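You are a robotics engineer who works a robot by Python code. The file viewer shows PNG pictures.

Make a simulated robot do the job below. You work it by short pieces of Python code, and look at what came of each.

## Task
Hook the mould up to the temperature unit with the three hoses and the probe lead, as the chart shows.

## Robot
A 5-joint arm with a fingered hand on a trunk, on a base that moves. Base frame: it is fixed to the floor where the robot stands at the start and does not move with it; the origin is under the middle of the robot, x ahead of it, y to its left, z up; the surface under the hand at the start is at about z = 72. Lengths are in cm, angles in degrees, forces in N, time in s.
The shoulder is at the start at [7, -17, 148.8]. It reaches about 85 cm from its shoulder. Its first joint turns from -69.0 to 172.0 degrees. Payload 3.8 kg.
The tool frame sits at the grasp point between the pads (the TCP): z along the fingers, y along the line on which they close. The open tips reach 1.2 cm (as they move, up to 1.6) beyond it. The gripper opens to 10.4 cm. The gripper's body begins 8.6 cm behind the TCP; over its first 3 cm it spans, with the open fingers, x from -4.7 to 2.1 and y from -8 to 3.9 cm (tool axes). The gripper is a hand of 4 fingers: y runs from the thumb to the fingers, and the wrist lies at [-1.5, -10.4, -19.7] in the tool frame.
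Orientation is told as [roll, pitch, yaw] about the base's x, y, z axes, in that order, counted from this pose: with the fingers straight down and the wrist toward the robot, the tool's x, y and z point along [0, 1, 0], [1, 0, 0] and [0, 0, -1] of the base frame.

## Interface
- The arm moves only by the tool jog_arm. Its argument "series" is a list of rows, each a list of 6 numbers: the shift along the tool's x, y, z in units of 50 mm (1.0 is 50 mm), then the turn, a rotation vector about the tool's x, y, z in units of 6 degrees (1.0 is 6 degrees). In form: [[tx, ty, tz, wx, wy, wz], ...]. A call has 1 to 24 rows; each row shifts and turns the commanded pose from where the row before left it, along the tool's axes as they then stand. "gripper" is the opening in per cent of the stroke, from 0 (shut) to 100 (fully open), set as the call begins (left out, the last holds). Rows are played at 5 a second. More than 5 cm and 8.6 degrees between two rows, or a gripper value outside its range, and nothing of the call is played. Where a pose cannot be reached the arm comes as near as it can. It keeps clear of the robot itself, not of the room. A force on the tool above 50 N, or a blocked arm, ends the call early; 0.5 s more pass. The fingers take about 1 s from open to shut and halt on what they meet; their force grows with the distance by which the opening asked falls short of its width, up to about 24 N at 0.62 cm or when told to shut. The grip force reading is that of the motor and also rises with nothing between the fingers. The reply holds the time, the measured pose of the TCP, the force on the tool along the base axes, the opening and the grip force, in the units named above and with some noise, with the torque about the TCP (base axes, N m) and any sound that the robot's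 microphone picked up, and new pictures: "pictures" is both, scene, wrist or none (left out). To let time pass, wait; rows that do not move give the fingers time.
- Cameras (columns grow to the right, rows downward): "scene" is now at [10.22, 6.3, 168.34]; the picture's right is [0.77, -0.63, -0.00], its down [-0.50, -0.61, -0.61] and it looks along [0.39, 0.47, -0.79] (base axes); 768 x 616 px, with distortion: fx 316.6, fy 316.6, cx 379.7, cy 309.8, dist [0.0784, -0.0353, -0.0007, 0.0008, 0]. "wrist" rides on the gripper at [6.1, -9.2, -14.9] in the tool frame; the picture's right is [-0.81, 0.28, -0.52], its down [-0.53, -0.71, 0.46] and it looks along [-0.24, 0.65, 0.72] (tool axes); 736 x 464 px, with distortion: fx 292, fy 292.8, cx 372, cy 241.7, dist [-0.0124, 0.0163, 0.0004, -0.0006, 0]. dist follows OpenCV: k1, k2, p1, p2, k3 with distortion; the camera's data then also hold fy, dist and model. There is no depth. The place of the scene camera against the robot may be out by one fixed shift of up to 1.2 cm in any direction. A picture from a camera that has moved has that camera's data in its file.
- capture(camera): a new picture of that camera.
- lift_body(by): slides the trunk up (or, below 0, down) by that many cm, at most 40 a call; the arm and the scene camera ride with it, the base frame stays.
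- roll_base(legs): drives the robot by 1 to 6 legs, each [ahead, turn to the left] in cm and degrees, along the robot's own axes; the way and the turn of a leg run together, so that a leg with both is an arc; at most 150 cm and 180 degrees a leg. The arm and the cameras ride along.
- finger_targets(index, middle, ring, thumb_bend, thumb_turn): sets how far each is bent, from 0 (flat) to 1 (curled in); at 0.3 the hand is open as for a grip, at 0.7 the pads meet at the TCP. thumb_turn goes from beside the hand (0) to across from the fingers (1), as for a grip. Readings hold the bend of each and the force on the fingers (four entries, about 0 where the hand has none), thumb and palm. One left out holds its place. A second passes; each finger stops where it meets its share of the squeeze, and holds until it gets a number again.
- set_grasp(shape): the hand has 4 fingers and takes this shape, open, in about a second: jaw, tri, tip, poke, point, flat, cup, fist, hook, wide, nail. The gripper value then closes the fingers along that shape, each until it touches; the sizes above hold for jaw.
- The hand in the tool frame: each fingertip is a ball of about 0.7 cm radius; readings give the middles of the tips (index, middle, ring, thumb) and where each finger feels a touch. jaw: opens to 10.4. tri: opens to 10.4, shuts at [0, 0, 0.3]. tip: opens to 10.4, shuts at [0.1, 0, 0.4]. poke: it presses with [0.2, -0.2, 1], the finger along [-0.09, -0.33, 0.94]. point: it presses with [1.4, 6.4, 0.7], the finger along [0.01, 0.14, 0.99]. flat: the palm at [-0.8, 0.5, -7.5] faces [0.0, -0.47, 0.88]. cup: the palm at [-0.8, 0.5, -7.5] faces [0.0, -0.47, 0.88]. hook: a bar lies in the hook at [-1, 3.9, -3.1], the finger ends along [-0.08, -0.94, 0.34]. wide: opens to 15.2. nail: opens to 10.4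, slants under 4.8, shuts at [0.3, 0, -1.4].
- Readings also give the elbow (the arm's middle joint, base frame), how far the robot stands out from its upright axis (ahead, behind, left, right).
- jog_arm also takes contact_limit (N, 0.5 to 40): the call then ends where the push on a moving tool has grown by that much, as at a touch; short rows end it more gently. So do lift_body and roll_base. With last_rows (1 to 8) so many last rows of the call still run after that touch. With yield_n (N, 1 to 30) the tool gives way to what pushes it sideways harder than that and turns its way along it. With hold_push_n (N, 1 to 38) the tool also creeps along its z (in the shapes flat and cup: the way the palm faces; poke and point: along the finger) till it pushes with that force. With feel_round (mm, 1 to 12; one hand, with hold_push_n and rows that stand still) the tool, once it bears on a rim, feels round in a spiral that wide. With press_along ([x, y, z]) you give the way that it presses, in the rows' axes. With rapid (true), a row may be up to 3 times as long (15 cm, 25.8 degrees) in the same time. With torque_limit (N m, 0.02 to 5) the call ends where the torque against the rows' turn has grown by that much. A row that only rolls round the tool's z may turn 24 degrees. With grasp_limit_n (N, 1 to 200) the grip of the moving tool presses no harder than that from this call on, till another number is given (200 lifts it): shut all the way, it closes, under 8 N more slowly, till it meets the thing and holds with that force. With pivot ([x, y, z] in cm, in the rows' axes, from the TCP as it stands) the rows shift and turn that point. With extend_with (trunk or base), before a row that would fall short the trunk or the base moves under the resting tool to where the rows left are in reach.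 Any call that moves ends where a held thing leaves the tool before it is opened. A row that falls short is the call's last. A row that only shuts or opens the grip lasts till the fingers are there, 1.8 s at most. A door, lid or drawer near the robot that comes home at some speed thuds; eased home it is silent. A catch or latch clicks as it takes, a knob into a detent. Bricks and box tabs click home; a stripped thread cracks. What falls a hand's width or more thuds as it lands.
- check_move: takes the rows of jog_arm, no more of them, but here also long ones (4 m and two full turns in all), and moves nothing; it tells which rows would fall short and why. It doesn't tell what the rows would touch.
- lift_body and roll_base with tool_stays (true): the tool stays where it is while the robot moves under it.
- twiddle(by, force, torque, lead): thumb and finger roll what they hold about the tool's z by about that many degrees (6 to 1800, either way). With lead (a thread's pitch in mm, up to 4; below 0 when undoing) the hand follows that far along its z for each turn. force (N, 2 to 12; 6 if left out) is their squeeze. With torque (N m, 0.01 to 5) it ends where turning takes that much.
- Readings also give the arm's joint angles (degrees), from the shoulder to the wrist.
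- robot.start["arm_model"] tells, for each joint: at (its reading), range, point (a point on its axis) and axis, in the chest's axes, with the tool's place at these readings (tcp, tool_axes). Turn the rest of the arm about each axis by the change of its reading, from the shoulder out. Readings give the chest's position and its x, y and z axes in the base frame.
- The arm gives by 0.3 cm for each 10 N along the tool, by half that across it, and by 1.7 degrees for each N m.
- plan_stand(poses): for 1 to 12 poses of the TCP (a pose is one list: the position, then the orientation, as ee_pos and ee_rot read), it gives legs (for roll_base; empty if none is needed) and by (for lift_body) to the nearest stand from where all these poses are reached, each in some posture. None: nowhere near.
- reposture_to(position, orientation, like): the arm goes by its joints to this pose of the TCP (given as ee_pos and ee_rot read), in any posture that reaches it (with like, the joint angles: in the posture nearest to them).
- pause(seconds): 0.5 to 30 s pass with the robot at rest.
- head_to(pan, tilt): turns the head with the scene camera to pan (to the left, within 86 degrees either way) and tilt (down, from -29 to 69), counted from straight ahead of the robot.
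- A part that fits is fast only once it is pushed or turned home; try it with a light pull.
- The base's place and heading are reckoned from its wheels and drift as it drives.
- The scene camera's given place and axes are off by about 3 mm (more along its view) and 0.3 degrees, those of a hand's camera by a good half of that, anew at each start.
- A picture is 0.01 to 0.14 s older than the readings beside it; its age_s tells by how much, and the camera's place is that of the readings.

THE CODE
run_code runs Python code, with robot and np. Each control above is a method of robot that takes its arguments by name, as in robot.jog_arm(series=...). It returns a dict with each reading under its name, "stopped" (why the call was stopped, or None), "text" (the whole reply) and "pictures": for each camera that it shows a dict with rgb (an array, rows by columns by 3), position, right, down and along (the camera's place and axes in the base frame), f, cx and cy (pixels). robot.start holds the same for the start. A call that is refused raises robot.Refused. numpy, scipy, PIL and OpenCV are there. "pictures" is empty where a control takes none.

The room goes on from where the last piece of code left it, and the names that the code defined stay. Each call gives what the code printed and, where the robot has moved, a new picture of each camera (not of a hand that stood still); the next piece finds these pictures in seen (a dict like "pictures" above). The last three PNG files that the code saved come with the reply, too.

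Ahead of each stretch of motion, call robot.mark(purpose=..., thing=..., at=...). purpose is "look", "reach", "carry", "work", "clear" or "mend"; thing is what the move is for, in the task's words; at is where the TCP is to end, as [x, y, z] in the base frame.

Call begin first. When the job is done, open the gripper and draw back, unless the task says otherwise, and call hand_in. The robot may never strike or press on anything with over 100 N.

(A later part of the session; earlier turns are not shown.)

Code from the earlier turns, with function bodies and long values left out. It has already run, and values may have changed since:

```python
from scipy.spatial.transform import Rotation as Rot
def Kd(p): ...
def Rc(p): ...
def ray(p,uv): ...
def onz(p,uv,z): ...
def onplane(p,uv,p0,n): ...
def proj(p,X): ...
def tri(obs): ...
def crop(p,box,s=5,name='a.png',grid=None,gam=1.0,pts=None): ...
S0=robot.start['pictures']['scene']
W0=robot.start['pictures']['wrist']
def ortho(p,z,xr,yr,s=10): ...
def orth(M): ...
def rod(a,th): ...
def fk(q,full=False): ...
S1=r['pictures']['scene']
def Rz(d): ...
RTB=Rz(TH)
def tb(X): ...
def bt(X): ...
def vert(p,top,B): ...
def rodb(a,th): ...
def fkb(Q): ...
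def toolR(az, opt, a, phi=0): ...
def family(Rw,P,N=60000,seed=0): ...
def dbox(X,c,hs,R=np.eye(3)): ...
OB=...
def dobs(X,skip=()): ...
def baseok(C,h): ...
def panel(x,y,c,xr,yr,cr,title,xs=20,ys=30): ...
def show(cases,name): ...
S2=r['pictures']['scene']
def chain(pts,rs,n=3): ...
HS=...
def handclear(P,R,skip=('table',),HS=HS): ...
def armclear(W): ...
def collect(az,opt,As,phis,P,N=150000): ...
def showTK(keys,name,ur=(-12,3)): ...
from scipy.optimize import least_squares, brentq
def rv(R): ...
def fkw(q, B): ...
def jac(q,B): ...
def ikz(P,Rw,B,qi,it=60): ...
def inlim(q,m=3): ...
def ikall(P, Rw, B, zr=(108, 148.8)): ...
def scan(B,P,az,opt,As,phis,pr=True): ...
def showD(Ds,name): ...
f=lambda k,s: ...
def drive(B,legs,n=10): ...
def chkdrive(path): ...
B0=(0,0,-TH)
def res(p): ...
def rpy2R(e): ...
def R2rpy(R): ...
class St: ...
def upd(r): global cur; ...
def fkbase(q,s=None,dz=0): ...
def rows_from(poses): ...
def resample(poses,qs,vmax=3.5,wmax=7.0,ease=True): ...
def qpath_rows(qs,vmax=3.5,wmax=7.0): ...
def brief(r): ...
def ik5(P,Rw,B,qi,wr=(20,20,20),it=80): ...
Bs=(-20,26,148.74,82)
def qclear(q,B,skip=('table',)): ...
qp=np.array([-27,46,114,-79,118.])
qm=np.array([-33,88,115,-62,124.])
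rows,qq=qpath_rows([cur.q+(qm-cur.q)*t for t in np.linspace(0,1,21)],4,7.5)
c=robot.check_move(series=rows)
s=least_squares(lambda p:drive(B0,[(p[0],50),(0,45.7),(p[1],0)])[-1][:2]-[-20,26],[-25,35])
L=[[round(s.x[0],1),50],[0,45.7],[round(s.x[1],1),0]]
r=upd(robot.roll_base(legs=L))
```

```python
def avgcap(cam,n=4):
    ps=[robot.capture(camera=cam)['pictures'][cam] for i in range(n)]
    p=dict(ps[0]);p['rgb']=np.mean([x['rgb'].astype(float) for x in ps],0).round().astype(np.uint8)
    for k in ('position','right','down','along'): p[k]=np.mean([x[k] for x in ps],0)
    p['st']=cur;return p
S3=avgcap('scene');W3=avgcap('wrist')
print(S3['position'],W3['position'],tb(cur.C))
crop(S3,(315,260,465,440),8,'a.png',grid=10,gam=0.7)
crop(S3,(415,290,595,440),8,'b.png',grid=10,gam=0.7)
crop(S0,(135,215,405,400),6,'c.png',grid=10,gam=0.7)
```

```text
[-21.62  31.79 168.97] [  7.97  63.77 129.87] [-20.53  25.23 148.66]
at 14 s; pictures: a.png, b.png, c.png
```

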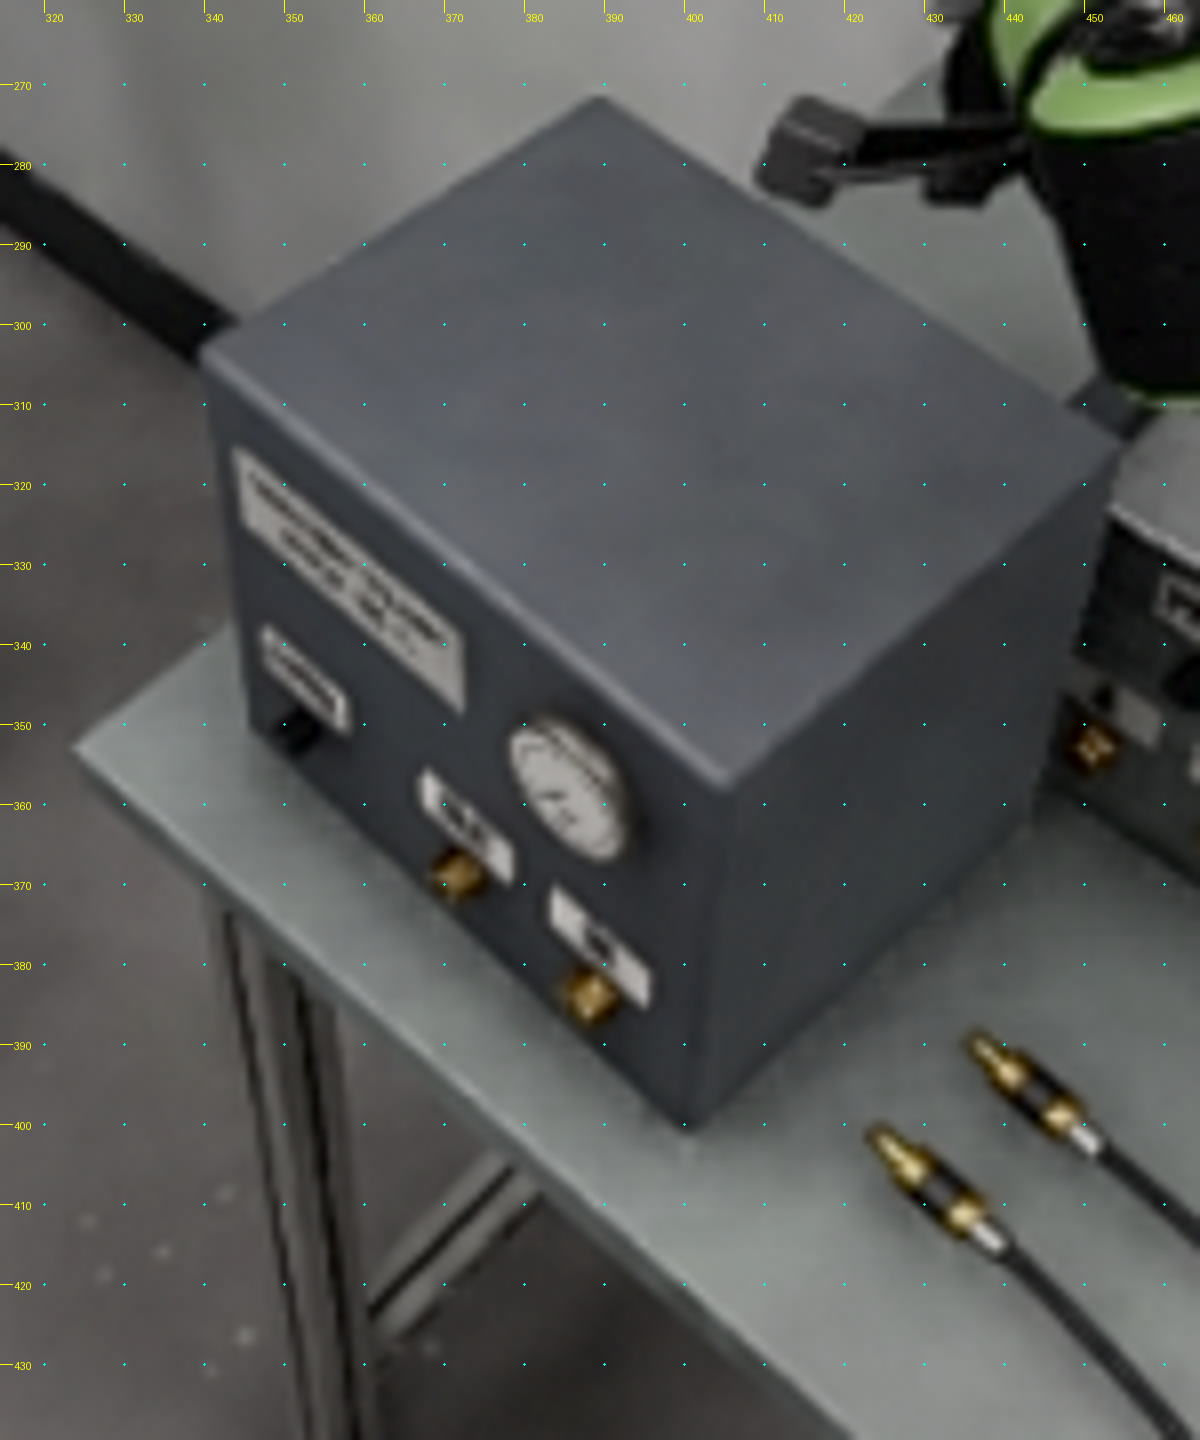

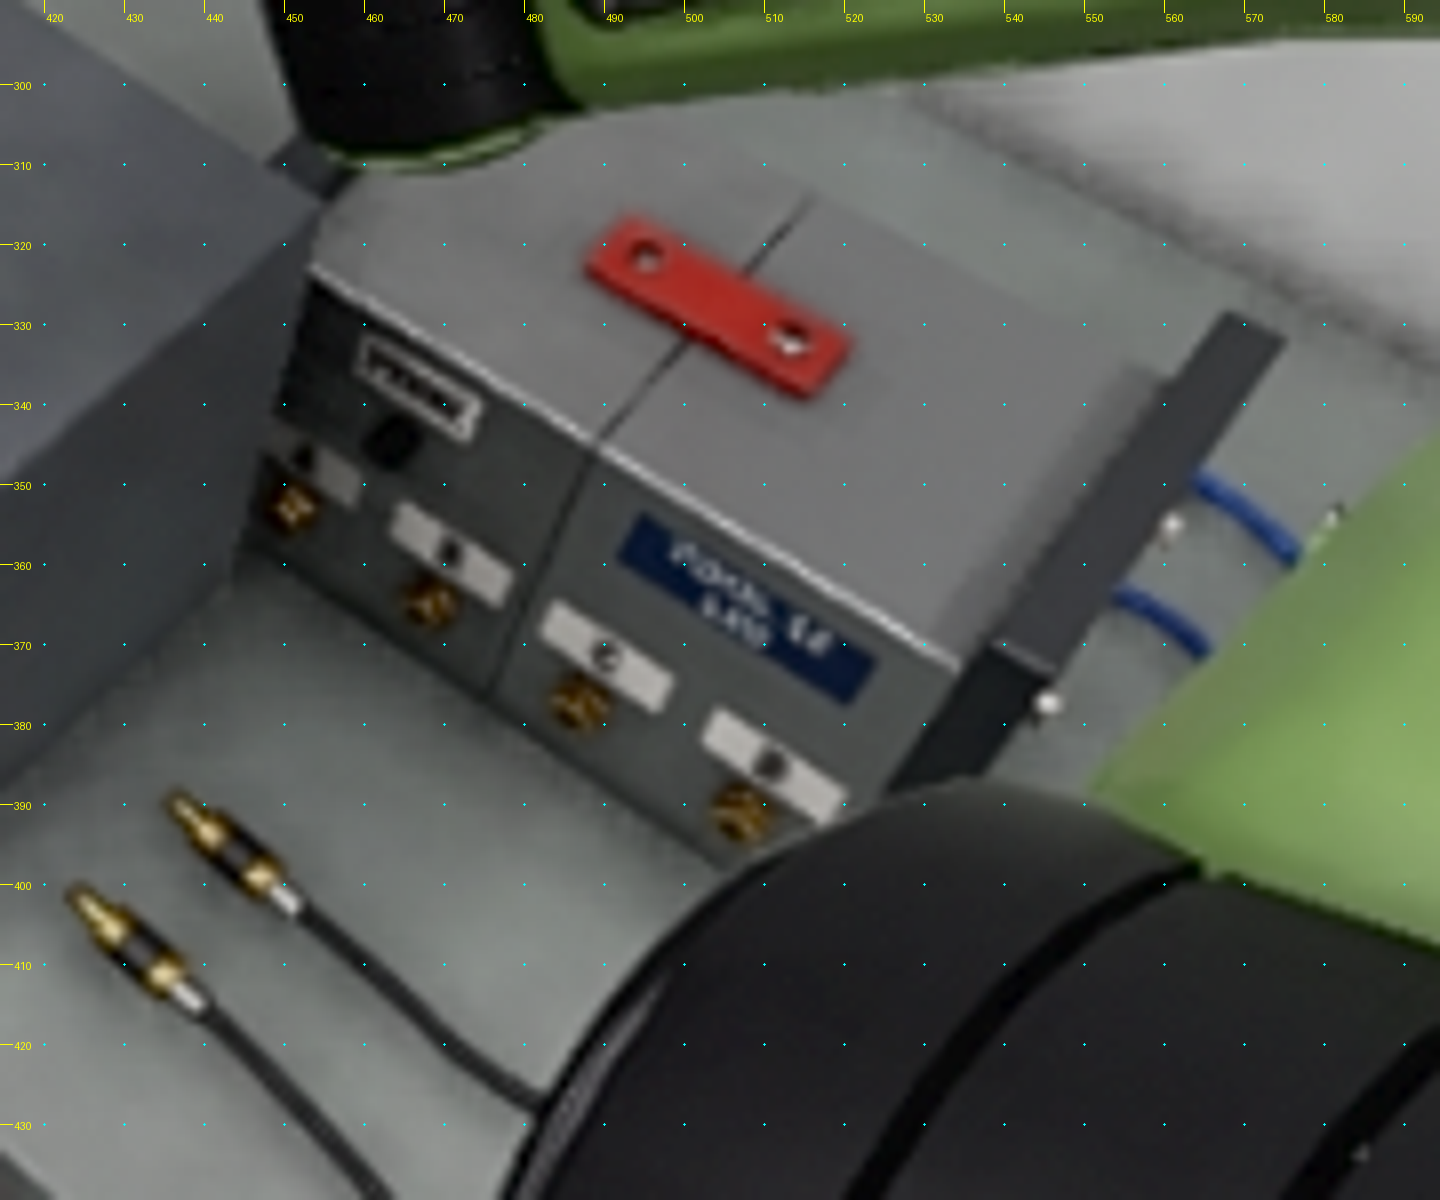

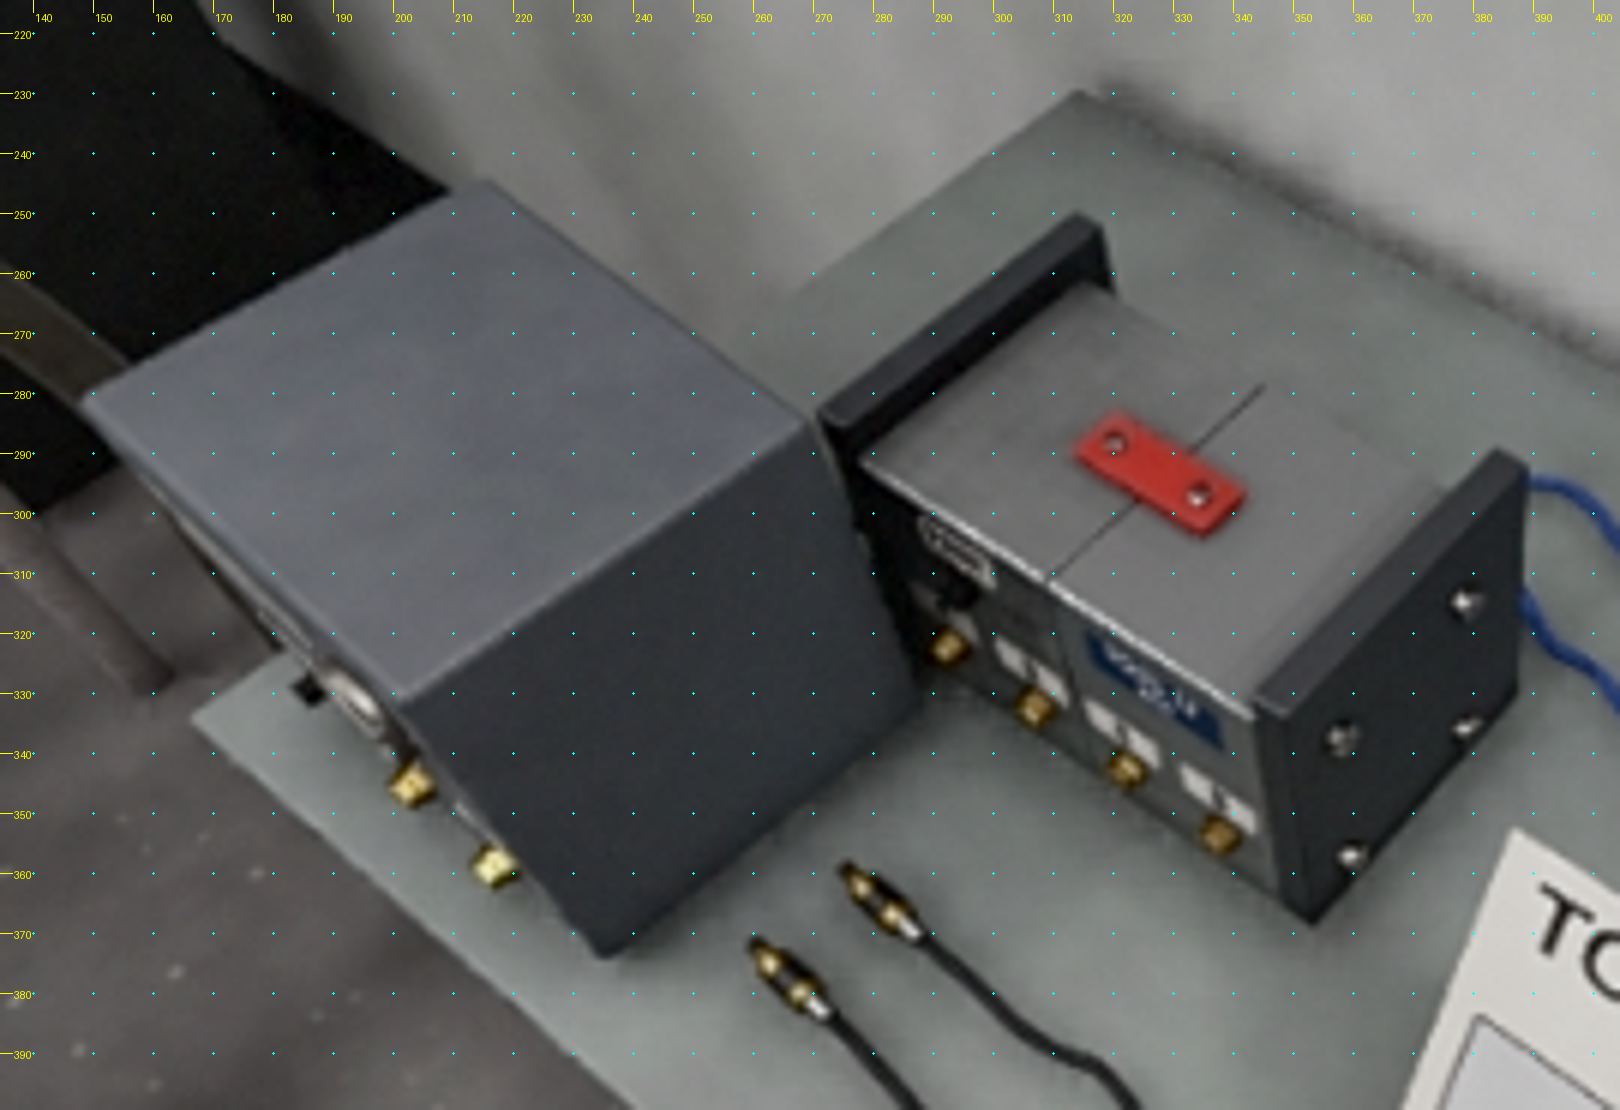

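```python
IM={}  # name -> dict(p, cam, stand, obs)
STANDS={0:dict(c=np.array([0,0.]),prev=None,sig=(1e-3,1e-3))}
def addim(name,p,cam,stand,obs,h=0.0,sig=0.6):
    IM[name]=dict(p=p,cam=cam,stand=stand,obs=obs,h=h,sig=sig)
STANDS[1]=dict(c=cur.C[:2].copy(),prev=0,sig=(1.5,1.5))
addim('S0',S0,'scene',0,dict(tabFL=(166.3,334),tabBL=(314.5,229.3),tabBR=(652,405),uTFR=(201.5,331.5),uTBL=(215.5,244.3),uTFL=(147.8,280.8),uTBR=(268.8,284.5),uBFR=(235,374.5),s1=(320.3,288),s2=(334.3,296.7),bA=(292.3,322.3),bB=(307,332.2),bC=(322,342.7),bD=(337.7,353.5),bOUT=(203,345.3),bIN=(216.7,358.8),buP=(186,329.5),bmP=(293.7,313),mTFR=(348.5,333.3),mTBR=(389.3,292.3),mBFR=(353.2,368.5),seamF=(309.3,311),seamB=(345,278.5),k1t=(259.8,371.3),k2t=(275,358.7),k1e=(272.3,383.7),k2e=(287.3,370.5),g1t=(598.5,398.3),g2t=(594.5,415.3),cTL=(387,352.3),cTR=(616.3,503.7),cBR=(517.5,597.8),cBL=(348.5,451),u2t=(463.5,371.7),u1t=(449.3,380.8)))
addim('S1',S1,'scene',0,dict(tabFL=(333,276.5),tabBL=(491,240.3),uTFR=(361,288),uTBL=(403.5,221.5),uTFL=(344,231),uTBR=(430,275),uBFR=(365,334.5),s1=(472.3,298.5),s2=(482.2,313.3),bA=(429.9,316),bB=(438,331.5),bC=(446.7,348.3),bD=(456.3,366.4),bOUT=(354.2,298.7),bIN=(358.4,314.5),buP=(348.6,280),bmP=(436.5,308.3),mTFR=(480,355),mTBR=(543.3,337),mBFR=(463.5,388.8),seamF=(451,314.5),seamB=(501.7,300.8),k1t=(383.5,343),k2t=(400,339.3),k1e=(387.7,358.7),k2e=(404.8,355.3),g1t=(753,604),cTL=(514.7,396.3),cBL=(423.5,459),u2t=(586.7,465.5),u1t=(563.3,464.3)))
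addim('S2',S2,'scene',0,dict(tabBR=(249,340),g1t=(231.3,376),g2t=(245,384),cTR=(293.5,409.5),cBR=(362,498.8),u2t=(147.3,516.3),u1t=(151,540.5)),sig=0.8)
addim('W0',W0,'wrist',0,dict(tabBR=(258,144),g1t=(180.6,134.2),g2t=(170,155.3),cTR=(31,302)),sig=0.8)
addim('S3',S3,'scene',1,dict(tabFL=(323.5,353),uTFR=(404.7,357),uTBL=(389.5,271.3),uTFL=(339.3,303),uTBR=(454.7,315),uBFR=(400.7,401.3),s1=(495.2,321.5),s2=(513.3,331.7),bA=(451,353),bB=(468,365),bC=(487,377.7),bD=(507.3,391.3),bOUT=(371.7,368.8),bIN=(388.2,384),buP=(351.7,351),bmP=(463.3,344.7),mTFR=(546,374.3),mTBR=(575.3,331.7),seamF=(489,345.3),seamB=(516,313.5),k1t=(423.5,400.7),k2t=(435.8,388.8),k1e=(440,415.7),k2e=(451.7,403.3)),h=cur.h)
addim('W3',W3,'wrist',1,dict(tabBL=(344,287),uTBL=(226,275)),sig=1.5)
CAL=dict(sr=np.zeros(3),sp=np.zeros(3),ss=np.zeros(3),wr=np.zeros(3),wp=np.zeros(3))
ST={0:np.zeros(3)};LM={};PAR={'zt':84.7}
def stand_T(k,st=None):
    d=(ST if st is None else st)[k];c=np.r_[STANDS[k]['c'],0];R=RTB.T@Rz(d[2]);return R,tb(c)+np.r_[d[:2],0]-R@c   # X_table=R X_base+t
def camT(p,cam,stand,h,cal=None,st=None):
    cal=cal or CAL;R=Rc(p);o=np.array(p['position'],float)
    if cam=='scene': o=o+R@cal['sp']+Rz(h)@cal['ss'];R=R@Rot.from_rotvec(np.radians(cal['sr'])).as_matrix()
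    else: o=o+R@cal['wp'];R=R@Rot.from_rotvec(np.radians(cal['wr'])).as_matrix()
    Rs,t=stand_T(stand,st);R=Rs@R;q=dict(p);q.update(position=Rs@o+t,right=R[:,0],down=R[:,1],along=R[:,2]);return q
def IT(name): m=IM[name];return camT(m['p'],m['cam'],m['stand'],m['h'])
ZREL={'tabFL':(0,.1),'tabBL':(0,.1),'tabBR':(0,.1),'uBFR':(0.1,.3),'mBFR':(0,.15),'k1t':(.9,.15),'k2t':(.9,.15),'k1e':(.9,.15),'k2e':(.9,.15),'g1t':(.6,.15),'g2t':(.6,.15),'u1t':(.9,.15),'u2t':(.9,.15)}
EXTRA=[]
def bundle(verbose=True):
    names=sorted({k for m in IM.values() for k in m['obs']})
    for k in STANDS:
        if k not in ST:
            R,t=stand_T(STANDS[k]['prev']);c=np.r_[STANDS[k]['c'],0];ST[k]=np.r_[(R@c+t-tb(c))[:2],ST[STANDS[k]['prev']][2]]
    for n in names:
        if n not in LM:
            ob=[(IT(i),m['obs'][n]) for i,m in IM.items() if n in m['obs']]
            LM[n]=onz(ob[0][0],ob[0][1][:2],PAR['zt']+ZREL[n][0]) if n in ZREL else tri([(a,b[:2]) for a,b in ob])[0]
    sk=sorted(STANDS);ck=list(CAL);pk=list(PAR)
    x0=np.r_[np.ravel([CAL[k] for k in ck]),np.ravel([ST[k] for k in sk]),np.ravel([LM[n] for n in names]),[PAR[k] for k in pk]]
    def unpack(x):
        i=3*len(ck);j=i+3*len(sk);l=j+3*len(names)
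        return dict(zip(ck,x[:i].reshape(-1,3))),dict(zip(sk,x[i:j].reshape(-1,3))),dict(zip(names,x[j:l].reshape(-1,3))),dict(zip(pk,x[l:]))
    def f(x):
        cal,st,lm,par=unpack(x);e=[cal['sr']/.3,cal['sp']/[.3,.3,.5],cal['ss']/.7,cal['wr']/.2,cal['wp']/[.17,.17,.25]]
        for k in sk:
            s=STANDS[k]
            if s['prev'] is None: e.append(st[k]/1e-3)
            else:
                R,t=stand_T(s['prev'],st);c=np.r_[s['c'],0];e.append((st[k]-np.r_[(R@c+t-tb(c))[:2],st[s['prev']][2]])/[s['sig'][0],s['sig'][0],s['sig'][1]])
        for i,m in IM.items():
            if not m['obs']: continue
            p=camT(m['p'],m['cam'],m['stand'],m['h'],cal,st)
            e.append(((proj(p,[lm[n] for n in m['obs']])-np.array(list(m['obs'].values())))/m['sig']).ravel())
        e.append([(lm[n][2]-par['zt']-a)/b for n,(a,b) in ZREL.items() if n in lm])
        for g in EXTRA: e.append(np.ravel(g(lm,par,cal)))
        return np.concatenate(e)
    s=least_squares(f,x0,loss='soft_l1',f_scale=2.0,x_scale='jac')
    cal,st,lm,par=unpack(s.x);CAL.update(cal);ST.update(st);LM.update(lm);PAR.update(par)
    if verbose:
        print('CAL',CAL,'\nST',ST,'\nPAR',PAR)
        for i,m in IM.items():
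            if not m['obs']: continue
            e=(proj(IT(i),[LM[n] for n in m['obs']])-np.array(list(m['obs'].values()))).reshape(-1,2);k=np.argmax(np.hypot(*e.T));print(i,'rms %.2f'%np.sqrt((e**2).mean()),list(m['obs'])[k],e[k])
def ex0(lm,par,cal):
    return [(lm['uTFR'][2]-lm[k][2])/.15 for k in('uTBL','uTFL','uTBR')]+[(lm['bA'][2]-lm[k][2])/.1 for k in('bB','bC','bD')]+[(lm['bOUT'][2]-lm['bIN'][2])/.1,(lm['s1'][2]-lm['s2'][2])/.1,(lm['seamF'][2]-lm['seamB'][2])/.1,(lm['mTFR'][2]-lm['mTBR'][2])/.1]+list((lm['mTFR']-lm['mBFR'])[:2]/.1)+list((lm['uTFR']-lm['uBFR'])[:2]/.2)
EXTRA.append(ex0)
bundle()
for k,v in LM.items(): print(k,v)
```

```text
CAL {'sr': array([ 0.1 , -0.01, -0.24]), 'sp': array([-0.04,  0.25,  0.12]), 'ss': array([ 0.09, -1.47, -0.25]), 'wr': array([-0.12,  0.03, -0.09]), 'wp': array([-0.04, -0.71,  0.63])} 
ST {0: array([-0., -0., -0.]), 1: array([-1.48, -1.34, -0.1 ])} 
PAR {'zt': 86.90341345608337}
S0 rms 2.25 cTR [-2.43 18.52]
S1 rms 0.25 uTFR [ 0.9  -0.27]
S2 rms 5.61 cTR [20.86 -1.96]
W0 rms 1.17 cTR [-0.09 -2.17]
S3 rms 0.25 uTFR [-0.13  0.75]
W3 rms 1.68 uTBL [ 2.42 -0.09]
bA [39.15 55.53 91.32]
bB [39.17 49.67 91.31]
bC [39.18 43.76 91.32]
bD [39.23 37.89 91.32]
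bIN [18.51 61.43 92.92]
bOUT [18.86 67.82 92.91]
bmP [38.92 52.7  98.43]
buP [19.18 76.17 92.77]
cBL [22.7  20.07 87.5 ]
cBR [ 22.54 -20.67  88.39]
cTL [ 37.36  20.16 112.99]
cTR [ 39.81 -26.12 101.39]
g1t [ 71.9  -22.62  87.47]
g2t [ 66.98 -23.15  87.45]
k1e [23.16 47.32 87.82]
k1t [23.58 52.89 87.78]
k2e [28.19 47.02 87.8 ]
k2t [28.7  52.59 87.79]
mBFR [39.92 33.17 86.9 ]
mTBR [ 56.33  33.19 104.74]
mTFR [ 39.92  33.18 104.74]
s1 [ 46.94  49.39 103.73]
s2 [ 46.98  44.31 103.73]
seamB [ 54.36  47.03 102.76]
seamF [ 39.88  46.82 102.75]
tabBL [77.85 85.32 86.89]
tabBR [ 78.55 -33.59  86.94]
tabFL [15.38 85.11 86.88]
u1t [52.55  9.88 87.81]
u2t [57.32  8.16 87.82]
uBFR [19.16 57.53 87.44]
uTBL [ 38.41  79.54 108.7 ]
uTBR [ 37.26  56.53 108.75]
uTFL [ 20.3   80.59 108.75]
uTFR [ 19.12  57.48 108.72]
at 14 s; pictures: none, as the robot has not moved
```

```python
del IM['W0']['obs']['cTR']
print(proj(W0,bt(LM['cBR'])),proj(W0,bt(LM['cTR'])))
IM['W0']['obs']['cBR']=(31,302)
for k in CAL: CAL[k]=np.zeros(3)
LM.clear();ST[1]=np.zeros(3);PAR['zt']=84.7
bundle()
for k,v in LM.items(): print(k,v)
crop(W0,(0,120,300,340),5,'a.png',grid=10)
crop(W3,(200,250,540,464),4,'b.png',grid=10,gam=.7)
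```

```text
[-412.86  710.09] [ 41.76 289.06]
CAL {'sr': array([0.28, 0.2 , 0.18]), 'sp': array([0.25, 0.31, 0.41]), 'ss': array([-0.17,  2.05, -1.63]), 'wr': array([-0.47, -0.08, -0.4 ]), 'wp': array([ 0.12,  0.49, -2.29])} 
ST {0: array([0., 0., 0.]), 1: array([2.06, 3.22, 0.22])} 
PAR {'zt': 82.13040834135231}
S0 rms 1.21 cBR [-0.27 -9.89]
S1 rms 0.25 uTFR [ 0.78 -0.12]
S2 rms 2.47 cBR [-0.01 -9.08]
W0 rms 48.46 cBR [  0.38 137.04]
S3 rms 0.25 tabFL [ 0.71 -0.27]
W3 rms 2.43 tabBL [-3.75 -0.86]
bA [41.86 61.31 86.42]
bB [41.83 55.18 86.41]
bC [41.79 49.   86.41]
bD [41.8  42.86 86.41]
bIN [20.29 67.49 88.24]
bOUT [20.71 74.17 88.24]
bmP [41.59 58.32 93.85]
buP [21.12 82.95 88.03]
cBL [24.45 24.5  81.81]
cBR [ 27.85 -22.26  66.48]
cTL [ 39.65  24.27 109.  ]
cTR [ 38.82 -18.21 109.86]
g1t [ 74.67 -20.29  82.84]
g2t [ 69.29 -20.77  82.79]
k1e [25.01 52.71 83.04]
k1t [25.5  58.52 82.99]
k2e [30.25 52.37 83.01]
k2t [30.83 58.18 83.  ]
mBFR [42.39 37.86 82.08]
mTBR [ 59.6   37.81 100.41]
mTFR [ 42.42  37.88 100.43]
s1 [49.99 54.83 99.31]
s2 [49.98 49.51 99.31]
seamB [57.72 52.32 98.29]
seamF [42.57 52.17 98.29]
tabBL [82.45 91.75 82.15]
tabBR [ 81.99 -32.19  82.08]
tabFL [17.18 92.17 82.1 ]
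u1t [55.23 13.45 83.03]
u2t [60.17 11.63 83.03]
uBFR [20.93 63.37 82.64]
uTBL [ 41.39  86.22 104.76]
uTBR [ 39.82  62.22 104.74]
uTFL [ 22.3   87.48 104.76]
uTFR [ 20.89  63.3  104.74]
at 14 s; pictures: a.png, b.png
```

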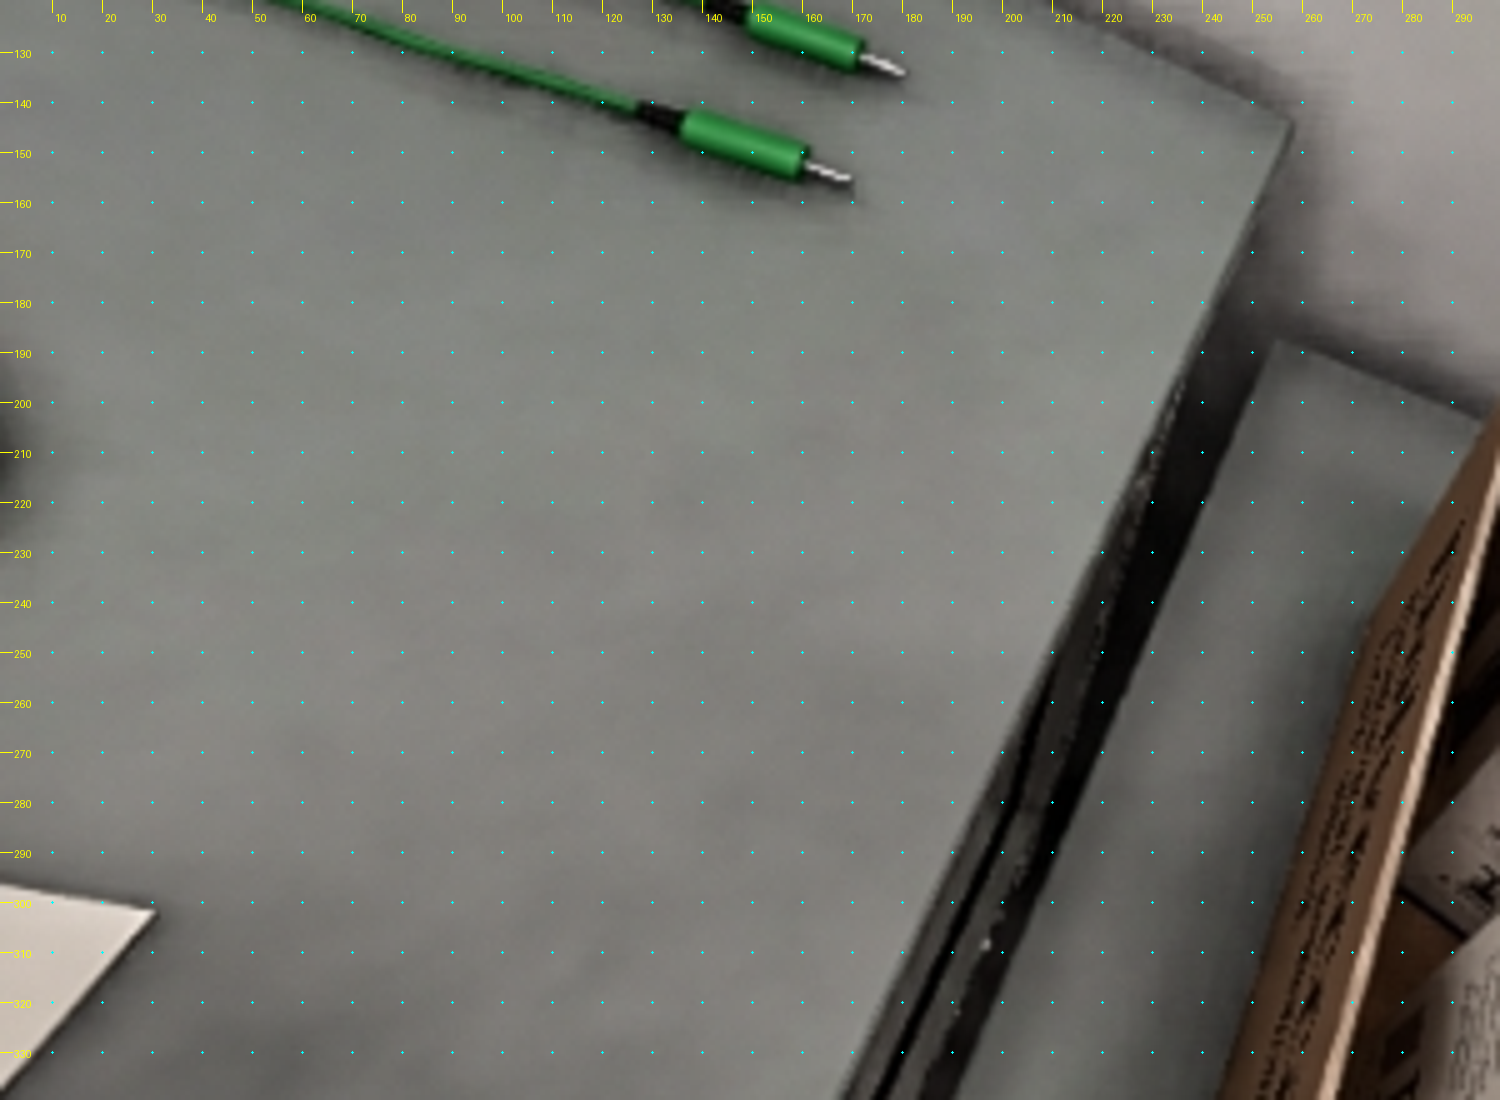

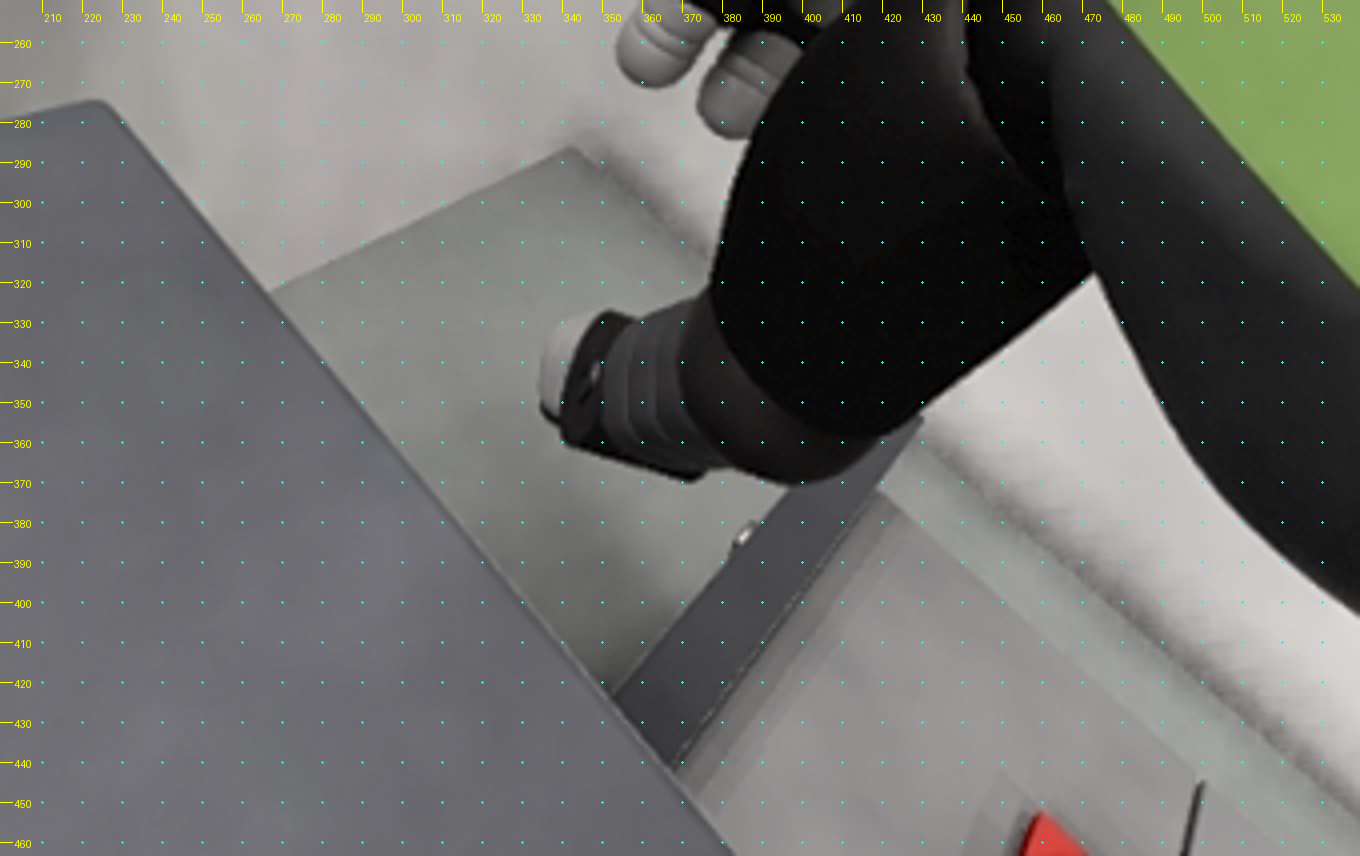

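```python
del IM['W0']['obs']['cBR']
IM['W3']['obs']=dict(tabBL=(342.3,286),seamB=(500,444.7),uTBL=(224,273.5));IM['W3']['sig']=1.2
for k in CAL: CAL[k]=np.zeros(3)
LM.clear();ST[1]=np.zeros(3);PAR['zt']=84.7
bundle()
for k,v in LM.items(): print(k,v)
print(onz(IT('W0'),(31,302),PAR['zt']))
```

```text
CAL {'sr': array([ 0.1 ,  0.14, -0.01]), 'sp': array([0.07, 0.18, 0.22]), 'ss': array([ 0.19, -0.08, -0.43]), 'wr': array([ 0.17, -0.02, -0.  ]), 'wp': array([-0.01, -0.05,  0.03])} 
ST {0: array([ 0.,  0., -0.]), 1: array([ 0.16,  0.25, -0.05])} 
PAR {'zt': 85.4378019527009}
S0 rms 0.22 uBFR [0.74 0.07]
S1 rms 0.23 uTFR [ 0.86 -0.26]
S2 rms 0.35 u2t [-0.04 -0.86]
W0 rms 0.32 tabBR [ 0.45 -0.46]
S3 rms 0.23 uTFR [-0.13  0.69]
W3 rms 0.55 tabBL [1.08 0.22]
bA [40.41 57.55 89.95]
bB [40.4  51.6  89.94]
bC [40.39 45.61 89.94]
bD [40.41 39.64 89.94]
bIN [19.48 63.62 91.6 ]
bOUT [19.86 70.1  91.6 ]
bmP [40.16 54.68 97.17]
buP [20.23 78.59 91.44]
cBL [23.54 21.64 86.04]
cBR [ 23.14 -19.68  87.15]
cTL [ 38.45  21.66 111.89]
cTR [ 37.89 -19.73 112.66]
g1t [ 73.14 -21.9   86.03]
g2t [ 68.03 -22.4   85.98]
k1e [24.14 49.3  86.37]
k1t [24.6  54.96 86.32]
k2e [29.25 48.97 86.34]
k2t [29.8  54.63 86.33]
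mBFR [41.09 34.86 85.43]
mTBR [ 57.75  34.79 103.55]
mTFR [ 41.09  34.86 103.55]
s1 [ 48.3   51.28 102.54]
s2 [ 48.31  46.12 102.53]
seamB [ 55.62  48.7  101.75]
seamF [ 41.01  48.62 101.73]
tabBL [79.94 87.75 85.42]
tabBR [ 79.96 -33.18  85.44]
tabFL [16.42 87.73 85.42]
u1t [53.8  11.16 86.36]
u2t [58.64  9.4  86.36]
uBFR [20.12 59.66 86.03]
uTBL [ 39.82  81.86 107.67]
uTBR [ 38.48  58.54 107.68]
uTFL [ 21.38  83.04 107.69]
uTFR [ 20.08  59.59 107.67]
[ 42.57 -20.18  85.44]
at 14 s; pictures: none, as the robot has not moved
```

```python
stand=1
def Bnow(s=None):
    s=s or cur;R,t=stand_T(stand);c=R@s.C+t;M=R@s.RC;return np.r_[c,np.degrees(np.arctan2(M[1,0],M[0,0]))]
def toT(s=None):
    s=s or cur;R,t=stand_T(stand);return R@s.P+t,R@s.R
def toB(P):
    R,t=stand_T(stand);return (R.T@(np.array(P)-t))
zt=PAR['zt']
OB.update({'unit':(np.array([29.95,70.75,zt+11.1]),np.array([9.5,11.9,11.1]),Rz(-3.2)),
'mould':(np.array([48.4,48.65,zt+8.2]),np.array([7.4,12,8.2]),np.eye(3)),
'plateR':(np.array([49.4,35.75,zt+9.1]),np.array([8.4,.9,9.1]),np.eye(3)),
'plateL':(np.array([49.4,61.5,zt+9.1]),np.array([8.4,.9,9.1]),np.eye(3)),
'chart':(np.array([30.7,0.9,99.2]),np.array([0.5,21,15.3]),rod(np.array([0,1.,0]),np.radians(30))),
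'foot':(np.array([32.8,0.9,zt+.3]),np.array([10,21,.3]),np.eye(3)),
'table':(np.array([48.2,27.3,zt-2]),np.array([31.8,60.5,2]),np.eye(3))})
HS[:,2]-=0.2*(HS[:,2]>-2.5)
HS[-1,3]=1.8
GP=np.array([0,0,.35])
B=Bnow();print(B)
def pickpose(c,az,opt,a,phi=0,lift=0,r=0.9):
    Rw=toolR(az,opt,a,phi);G=np.array([c[0],c[1],zt+max(.78+.87*abs(np.sin(np.radians(a))),r)+lift]);return G-Rw@GP,Rw
P,Rw=pickpose((29.5,51.55),84.4,1,20)
sol=ikall(P,Rw,B);print(sol)
qk,zk=sol[0];Bk=B.copy();Bk[2]=zk
qh,e1,e2=ik5(P+[0,-1,8],Rw,Bk,qk);print(qh,e1,e2)
Bh=B.copy()
for qv in ([-36,72,122,-80,126],):
    from scipy.interpolate import CubicSpline
    cs=CubicSpline([0,.5,1],[cur.q,qv,qh],bc_type='natural');path=cs(np.linspace(0,1,21))
    for q in path[::2]: print(q,fkw(q,Bh)[0],qclear(q,Bh))
print([qclear(qh,[B[0],B[1],z,B[3]]) for z in np.linspace(B[2],zk,5)],fkw(qh,Bk)[2])
```

```text
[-20.37  25.48 148.66  82.92]
[(array([-33.67,  51.98, 115.83, -74.82, 128.29]), 133.7917249808659)]
[-49.75  76.82 130.15 -83.47 156.5 ] 0.014936356205150082 7.7445653032529975
[-33.7  88.8 115.2 -62.1 125.2] [ 37.05  65.31 118.95] (9.6, 20.2)
[-33.61  84.4  116.5  -66.37 123.93] [ 36.88  63.13 117.14] (7.9, 19.2)
[-33.66  80.26 117.81 -70.47 123.03] [ 36.43  60.97 115.39] (6.1, 18.5)
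[-33.98  76.64 119.15 -74.23 122.83] [ 35.73  58.93 113.78] (4.6, 18.0)
[-34.72  73.8  120.54 -77.46 123.7 ] [ 34.86  57.07 112.41] (3.6, 17.7)
[-36.  72. 122. -80. 126.] [ 33.94  55.46 111.36] (3.7, 17.6)
[-37.93  71.41 123.53 -81.73 129.96] [ 33.03  54.11 110.66] (4.0, 17.8)
[-40.4   71.85 125.13 -82.77 135.35] [ 32.17  53.   110.23] (4.7, 18.3)
[-43.29  73.07 126.78 -83.29 141.8 ] [ 31.32  52.07 109.98] (5.5, 18.8)
[-46.45  74.81 128.46 -83.47 148.97] [ 30.43  51.23 109.82] (6.3, 19.5)
[-49.75  76.82 130.15 -83.47 156.5 ] [ 29.48  50.43 109.7 ] (7.1, 20.3)
[(7.1, 20.3), (6.8, 17.8), (6.8, 15.6), (6.8, 12.4), (6.8, 9.1)] [[ -9.57  31.18 133.8 ]
 [ -2.71  30.33 133.8 ]
 [ 29.61  22.29 126.54]
 [ 16.35  42.1  110.91]
 [ 20.23  43.56 107.3 ]]
at 14 s; pictures: none, as the robot has not moved
```

```python
def spline(qs,n=31):
    qs=np.array(qs,float)
    if len(qs)==2: return np.linspace(qs[0],qs[1],n)
    d=np.r_[0,np.cumsum(np.linalg.norm(np.diff(qs,axis=0),axis=1))];return CubicSpline(d/d[-1],qs,bc_type='natural')(np.linspace(0,1,n))
def rows_q(path,vmax=3.5,wmax=7.0,blend=True):
    # rows from FK; starts at the measured pose and ends at FK(path[-1]) + present FK error faded out
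    qq=resample([fkbase(q) for q in path],path,vmax,wmax)
    return rows_from([fkbase(q) for q in qq]),qq
path=spline([cur.q,[-37,68,119,-72,128],qk])
for q in path[::3]: print(q,fkw(q,B)[0],qclear(q,B))
rows,qq=rows_q(path)
c=robot.check_move(series=rows);print(len(rows),c['text'])
if 'every row is in reach' in c['text'] and min(qclear(q,B)[0] for q in path)>2:
    r=upd(robot.jog_arm(series=rows));brief(r);print(toT()[0],qk)
    W4=avgcap('wrist');S4=avgcap('scene');crop(W4,(0,0,736,464),2,'a.png',gam=.7)
```

```text
[-33.7  88.8 115.2 -62.1 125.2] [ 37.05  65.31 118.95] (9.6, 20.2)
[-34.65  85.32 116.25 -64.08 125.8 ] [ 36.39  63.42 116.78] (7.5, 19.1)
[-35.53  81.83 117.23 -66.01 126.37] [ 35.65  61.53 114.74] (5.5, 18.3)
[-36.28  78.31 118.06 -67.84 126.9 ] [ 34.87  59.68 112.83] (3.7, 17.7)
[-36.81  74.74 118.68 -69.51 127.37] [ 34.09  57.94 111.06] (2.2, 17.2)
[-37.06  71.11 119.   -70.97 127.76] [ 33.33  56.34 109.4 ] (1.5, 16.8)
[-36.96  67.41 118.97 -72.17 128.04] [ 32.62  54.95 107.84] (1.8, 16.4)
[-36.48  63.62 118.54 -73.09 128.2 ] [ 31.95  53.79 106.32] (3.0, 16.0)
[-35.71  59.78 117.81 -73.79 128.28] [ 31.25  52.85 104.8 ] (4.1, 15.5)
[-34.74  55.89 116.87 -74.34 128.3 ] [ 30.45  52.07 103.27] (5.0, 14.9)
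[-33.67  51.98 115.83 -74.82 128.29] [ 29.49  51.43 101.71] (5.8, 14.4)
8 every row is in reach
fingertips at the last pose, as now bent (base frame): [[18.9, 58.3, 101.7], [19.2, 56.6, 101.1], [16.3, 52.7, 106.1], [13.6, 56.7, 101.5]]
at 14 s; pictures: scene, wrist
```

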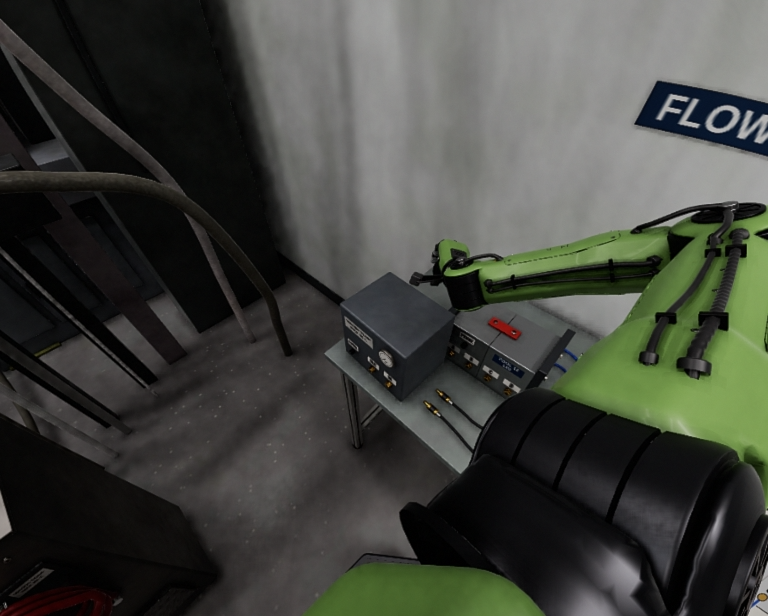

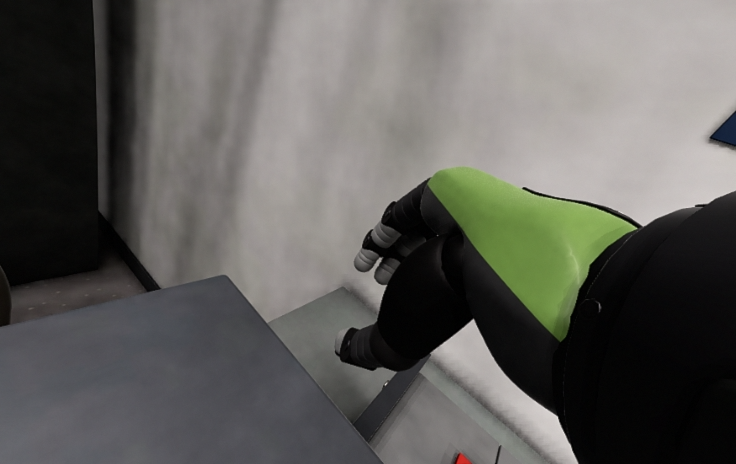

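```python
path=spline([cur.q,[-39,72,121,-78,129],qk])
print([qclear(q,B)[0] for q in path[::3]],fkw(path[15],B)[0])
rows,qq=rows_q(path)
if min(qclear(q,B)[0] for q in path)>3:
    r=upd(robot.jog_arm(series=rows));brief(r);print(toT()[0],qk)
    W4=avgcap('wrist');S4=avgcap('scene');crop(W4,(0,0,736,464),2,'a.png',gam=.7)
```

```text
[9.6, 7.6, 5.8, 4.2, 3.5, 3.3, 3.8, 4.7, 5.4, 5.7, 5.8] [ 34.1   54.48 110.17]
stopped None; time_s 16.0; ee_pos [16.58, 57.0, 101.72]; ee_rot [20.1, -0.1, 8.1]; force [1.0, 0.1, -0.2]; torque [0.0, 0.01, -0.01]
finger_gap 3.88; gripper_force 0.0; finger forces [0.0, 0.0, 0.0, 0.1, 0.0, 0.1]
fingertips [[0.85, 2.72, 0.39], [-0.89, 2.74, 0.39], [-2.46, -0.69, -5.54], [0.02, -2.79, 0.27]]
joint angles [-33.6, 52.1, 0.0, 115.6, 0.0, -74.6, 128.4]; chest position [-25.84, 19.95, 148.86]; 
  >> joints allow a turn about the tool's z of: [0.0, 0.0]
[ 29.79  51.66 101.72] [-33.67  51.98 115.83 -74.82 128.29]
at 16 s; pictures: scene, wrist, a.png
```

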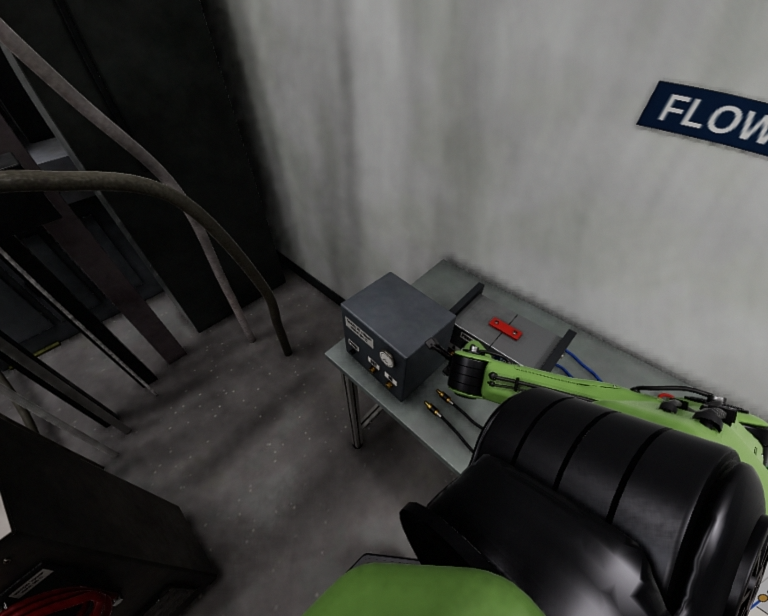

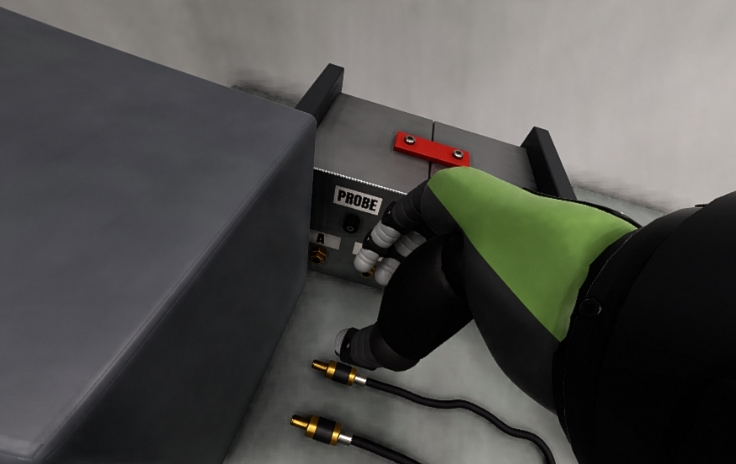

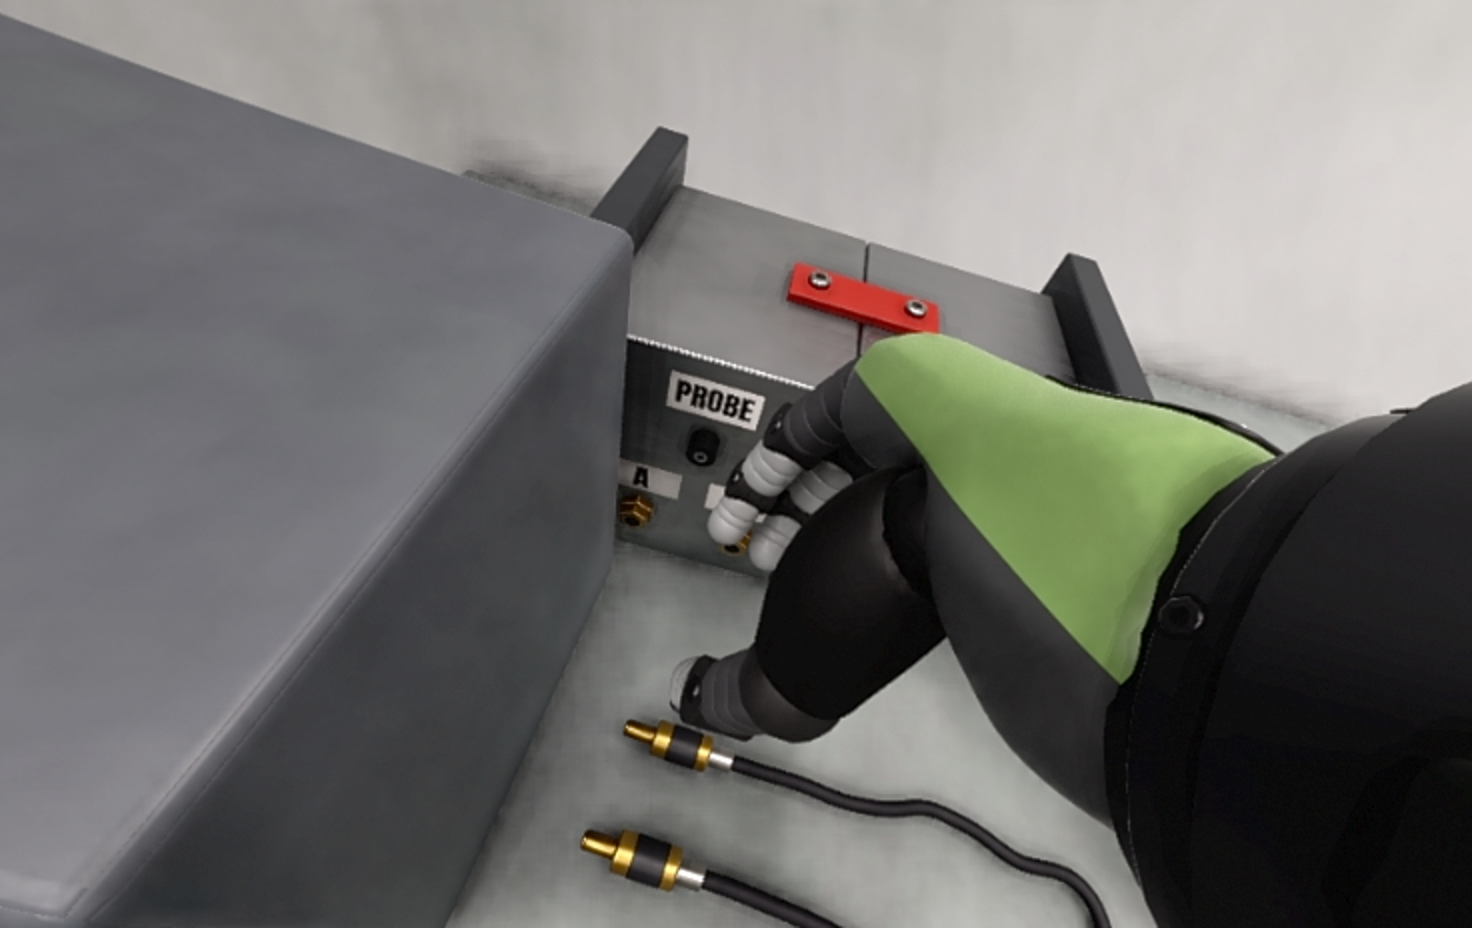

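```python
crop(W4,(280,50,560,290),5,'a.png',grid=10,gam=.6)
crop(W4,(280,345,380,455),12,'b.png',grid=10,gam=.7)
r=upd(robot.lift_body(by=-10));brief(r);print(toT()[0])
W5=avgcap('wrist');crop(W5,(150,0,550,464),3,'c.png',gam=.6,grid=20)
```

```text
stopped None; time_s 17.7; ee_pos [16.44, 57.0, 91.89]; ee_rot [20.1, -0.1, 8.2]; force [-0.4, -0.1, -0.2]; torque [0.0, -0.05, -0.02]
finger_gap 3.88; gripper_force 0.1; finger forces [0.0, 0.0, 0.0, 0.0, 0.0, 0.0]
fingertips [[0.85, 2.72, 0.39], [-0.89, 2.74, 0.39], [-2.46, -0.69, -5.54], [0.02, -2.79, 0.27]]
joint angles [-33.9, 52.4, 0.0, 116.1, 0.0, -74.9, 128.6]; chest position [-25.86, 19.78, 138.59]; 
[29.66 51.69 91.89]
at 18 s; pictures: scene, wrist, a.png, b.png, c.png
```

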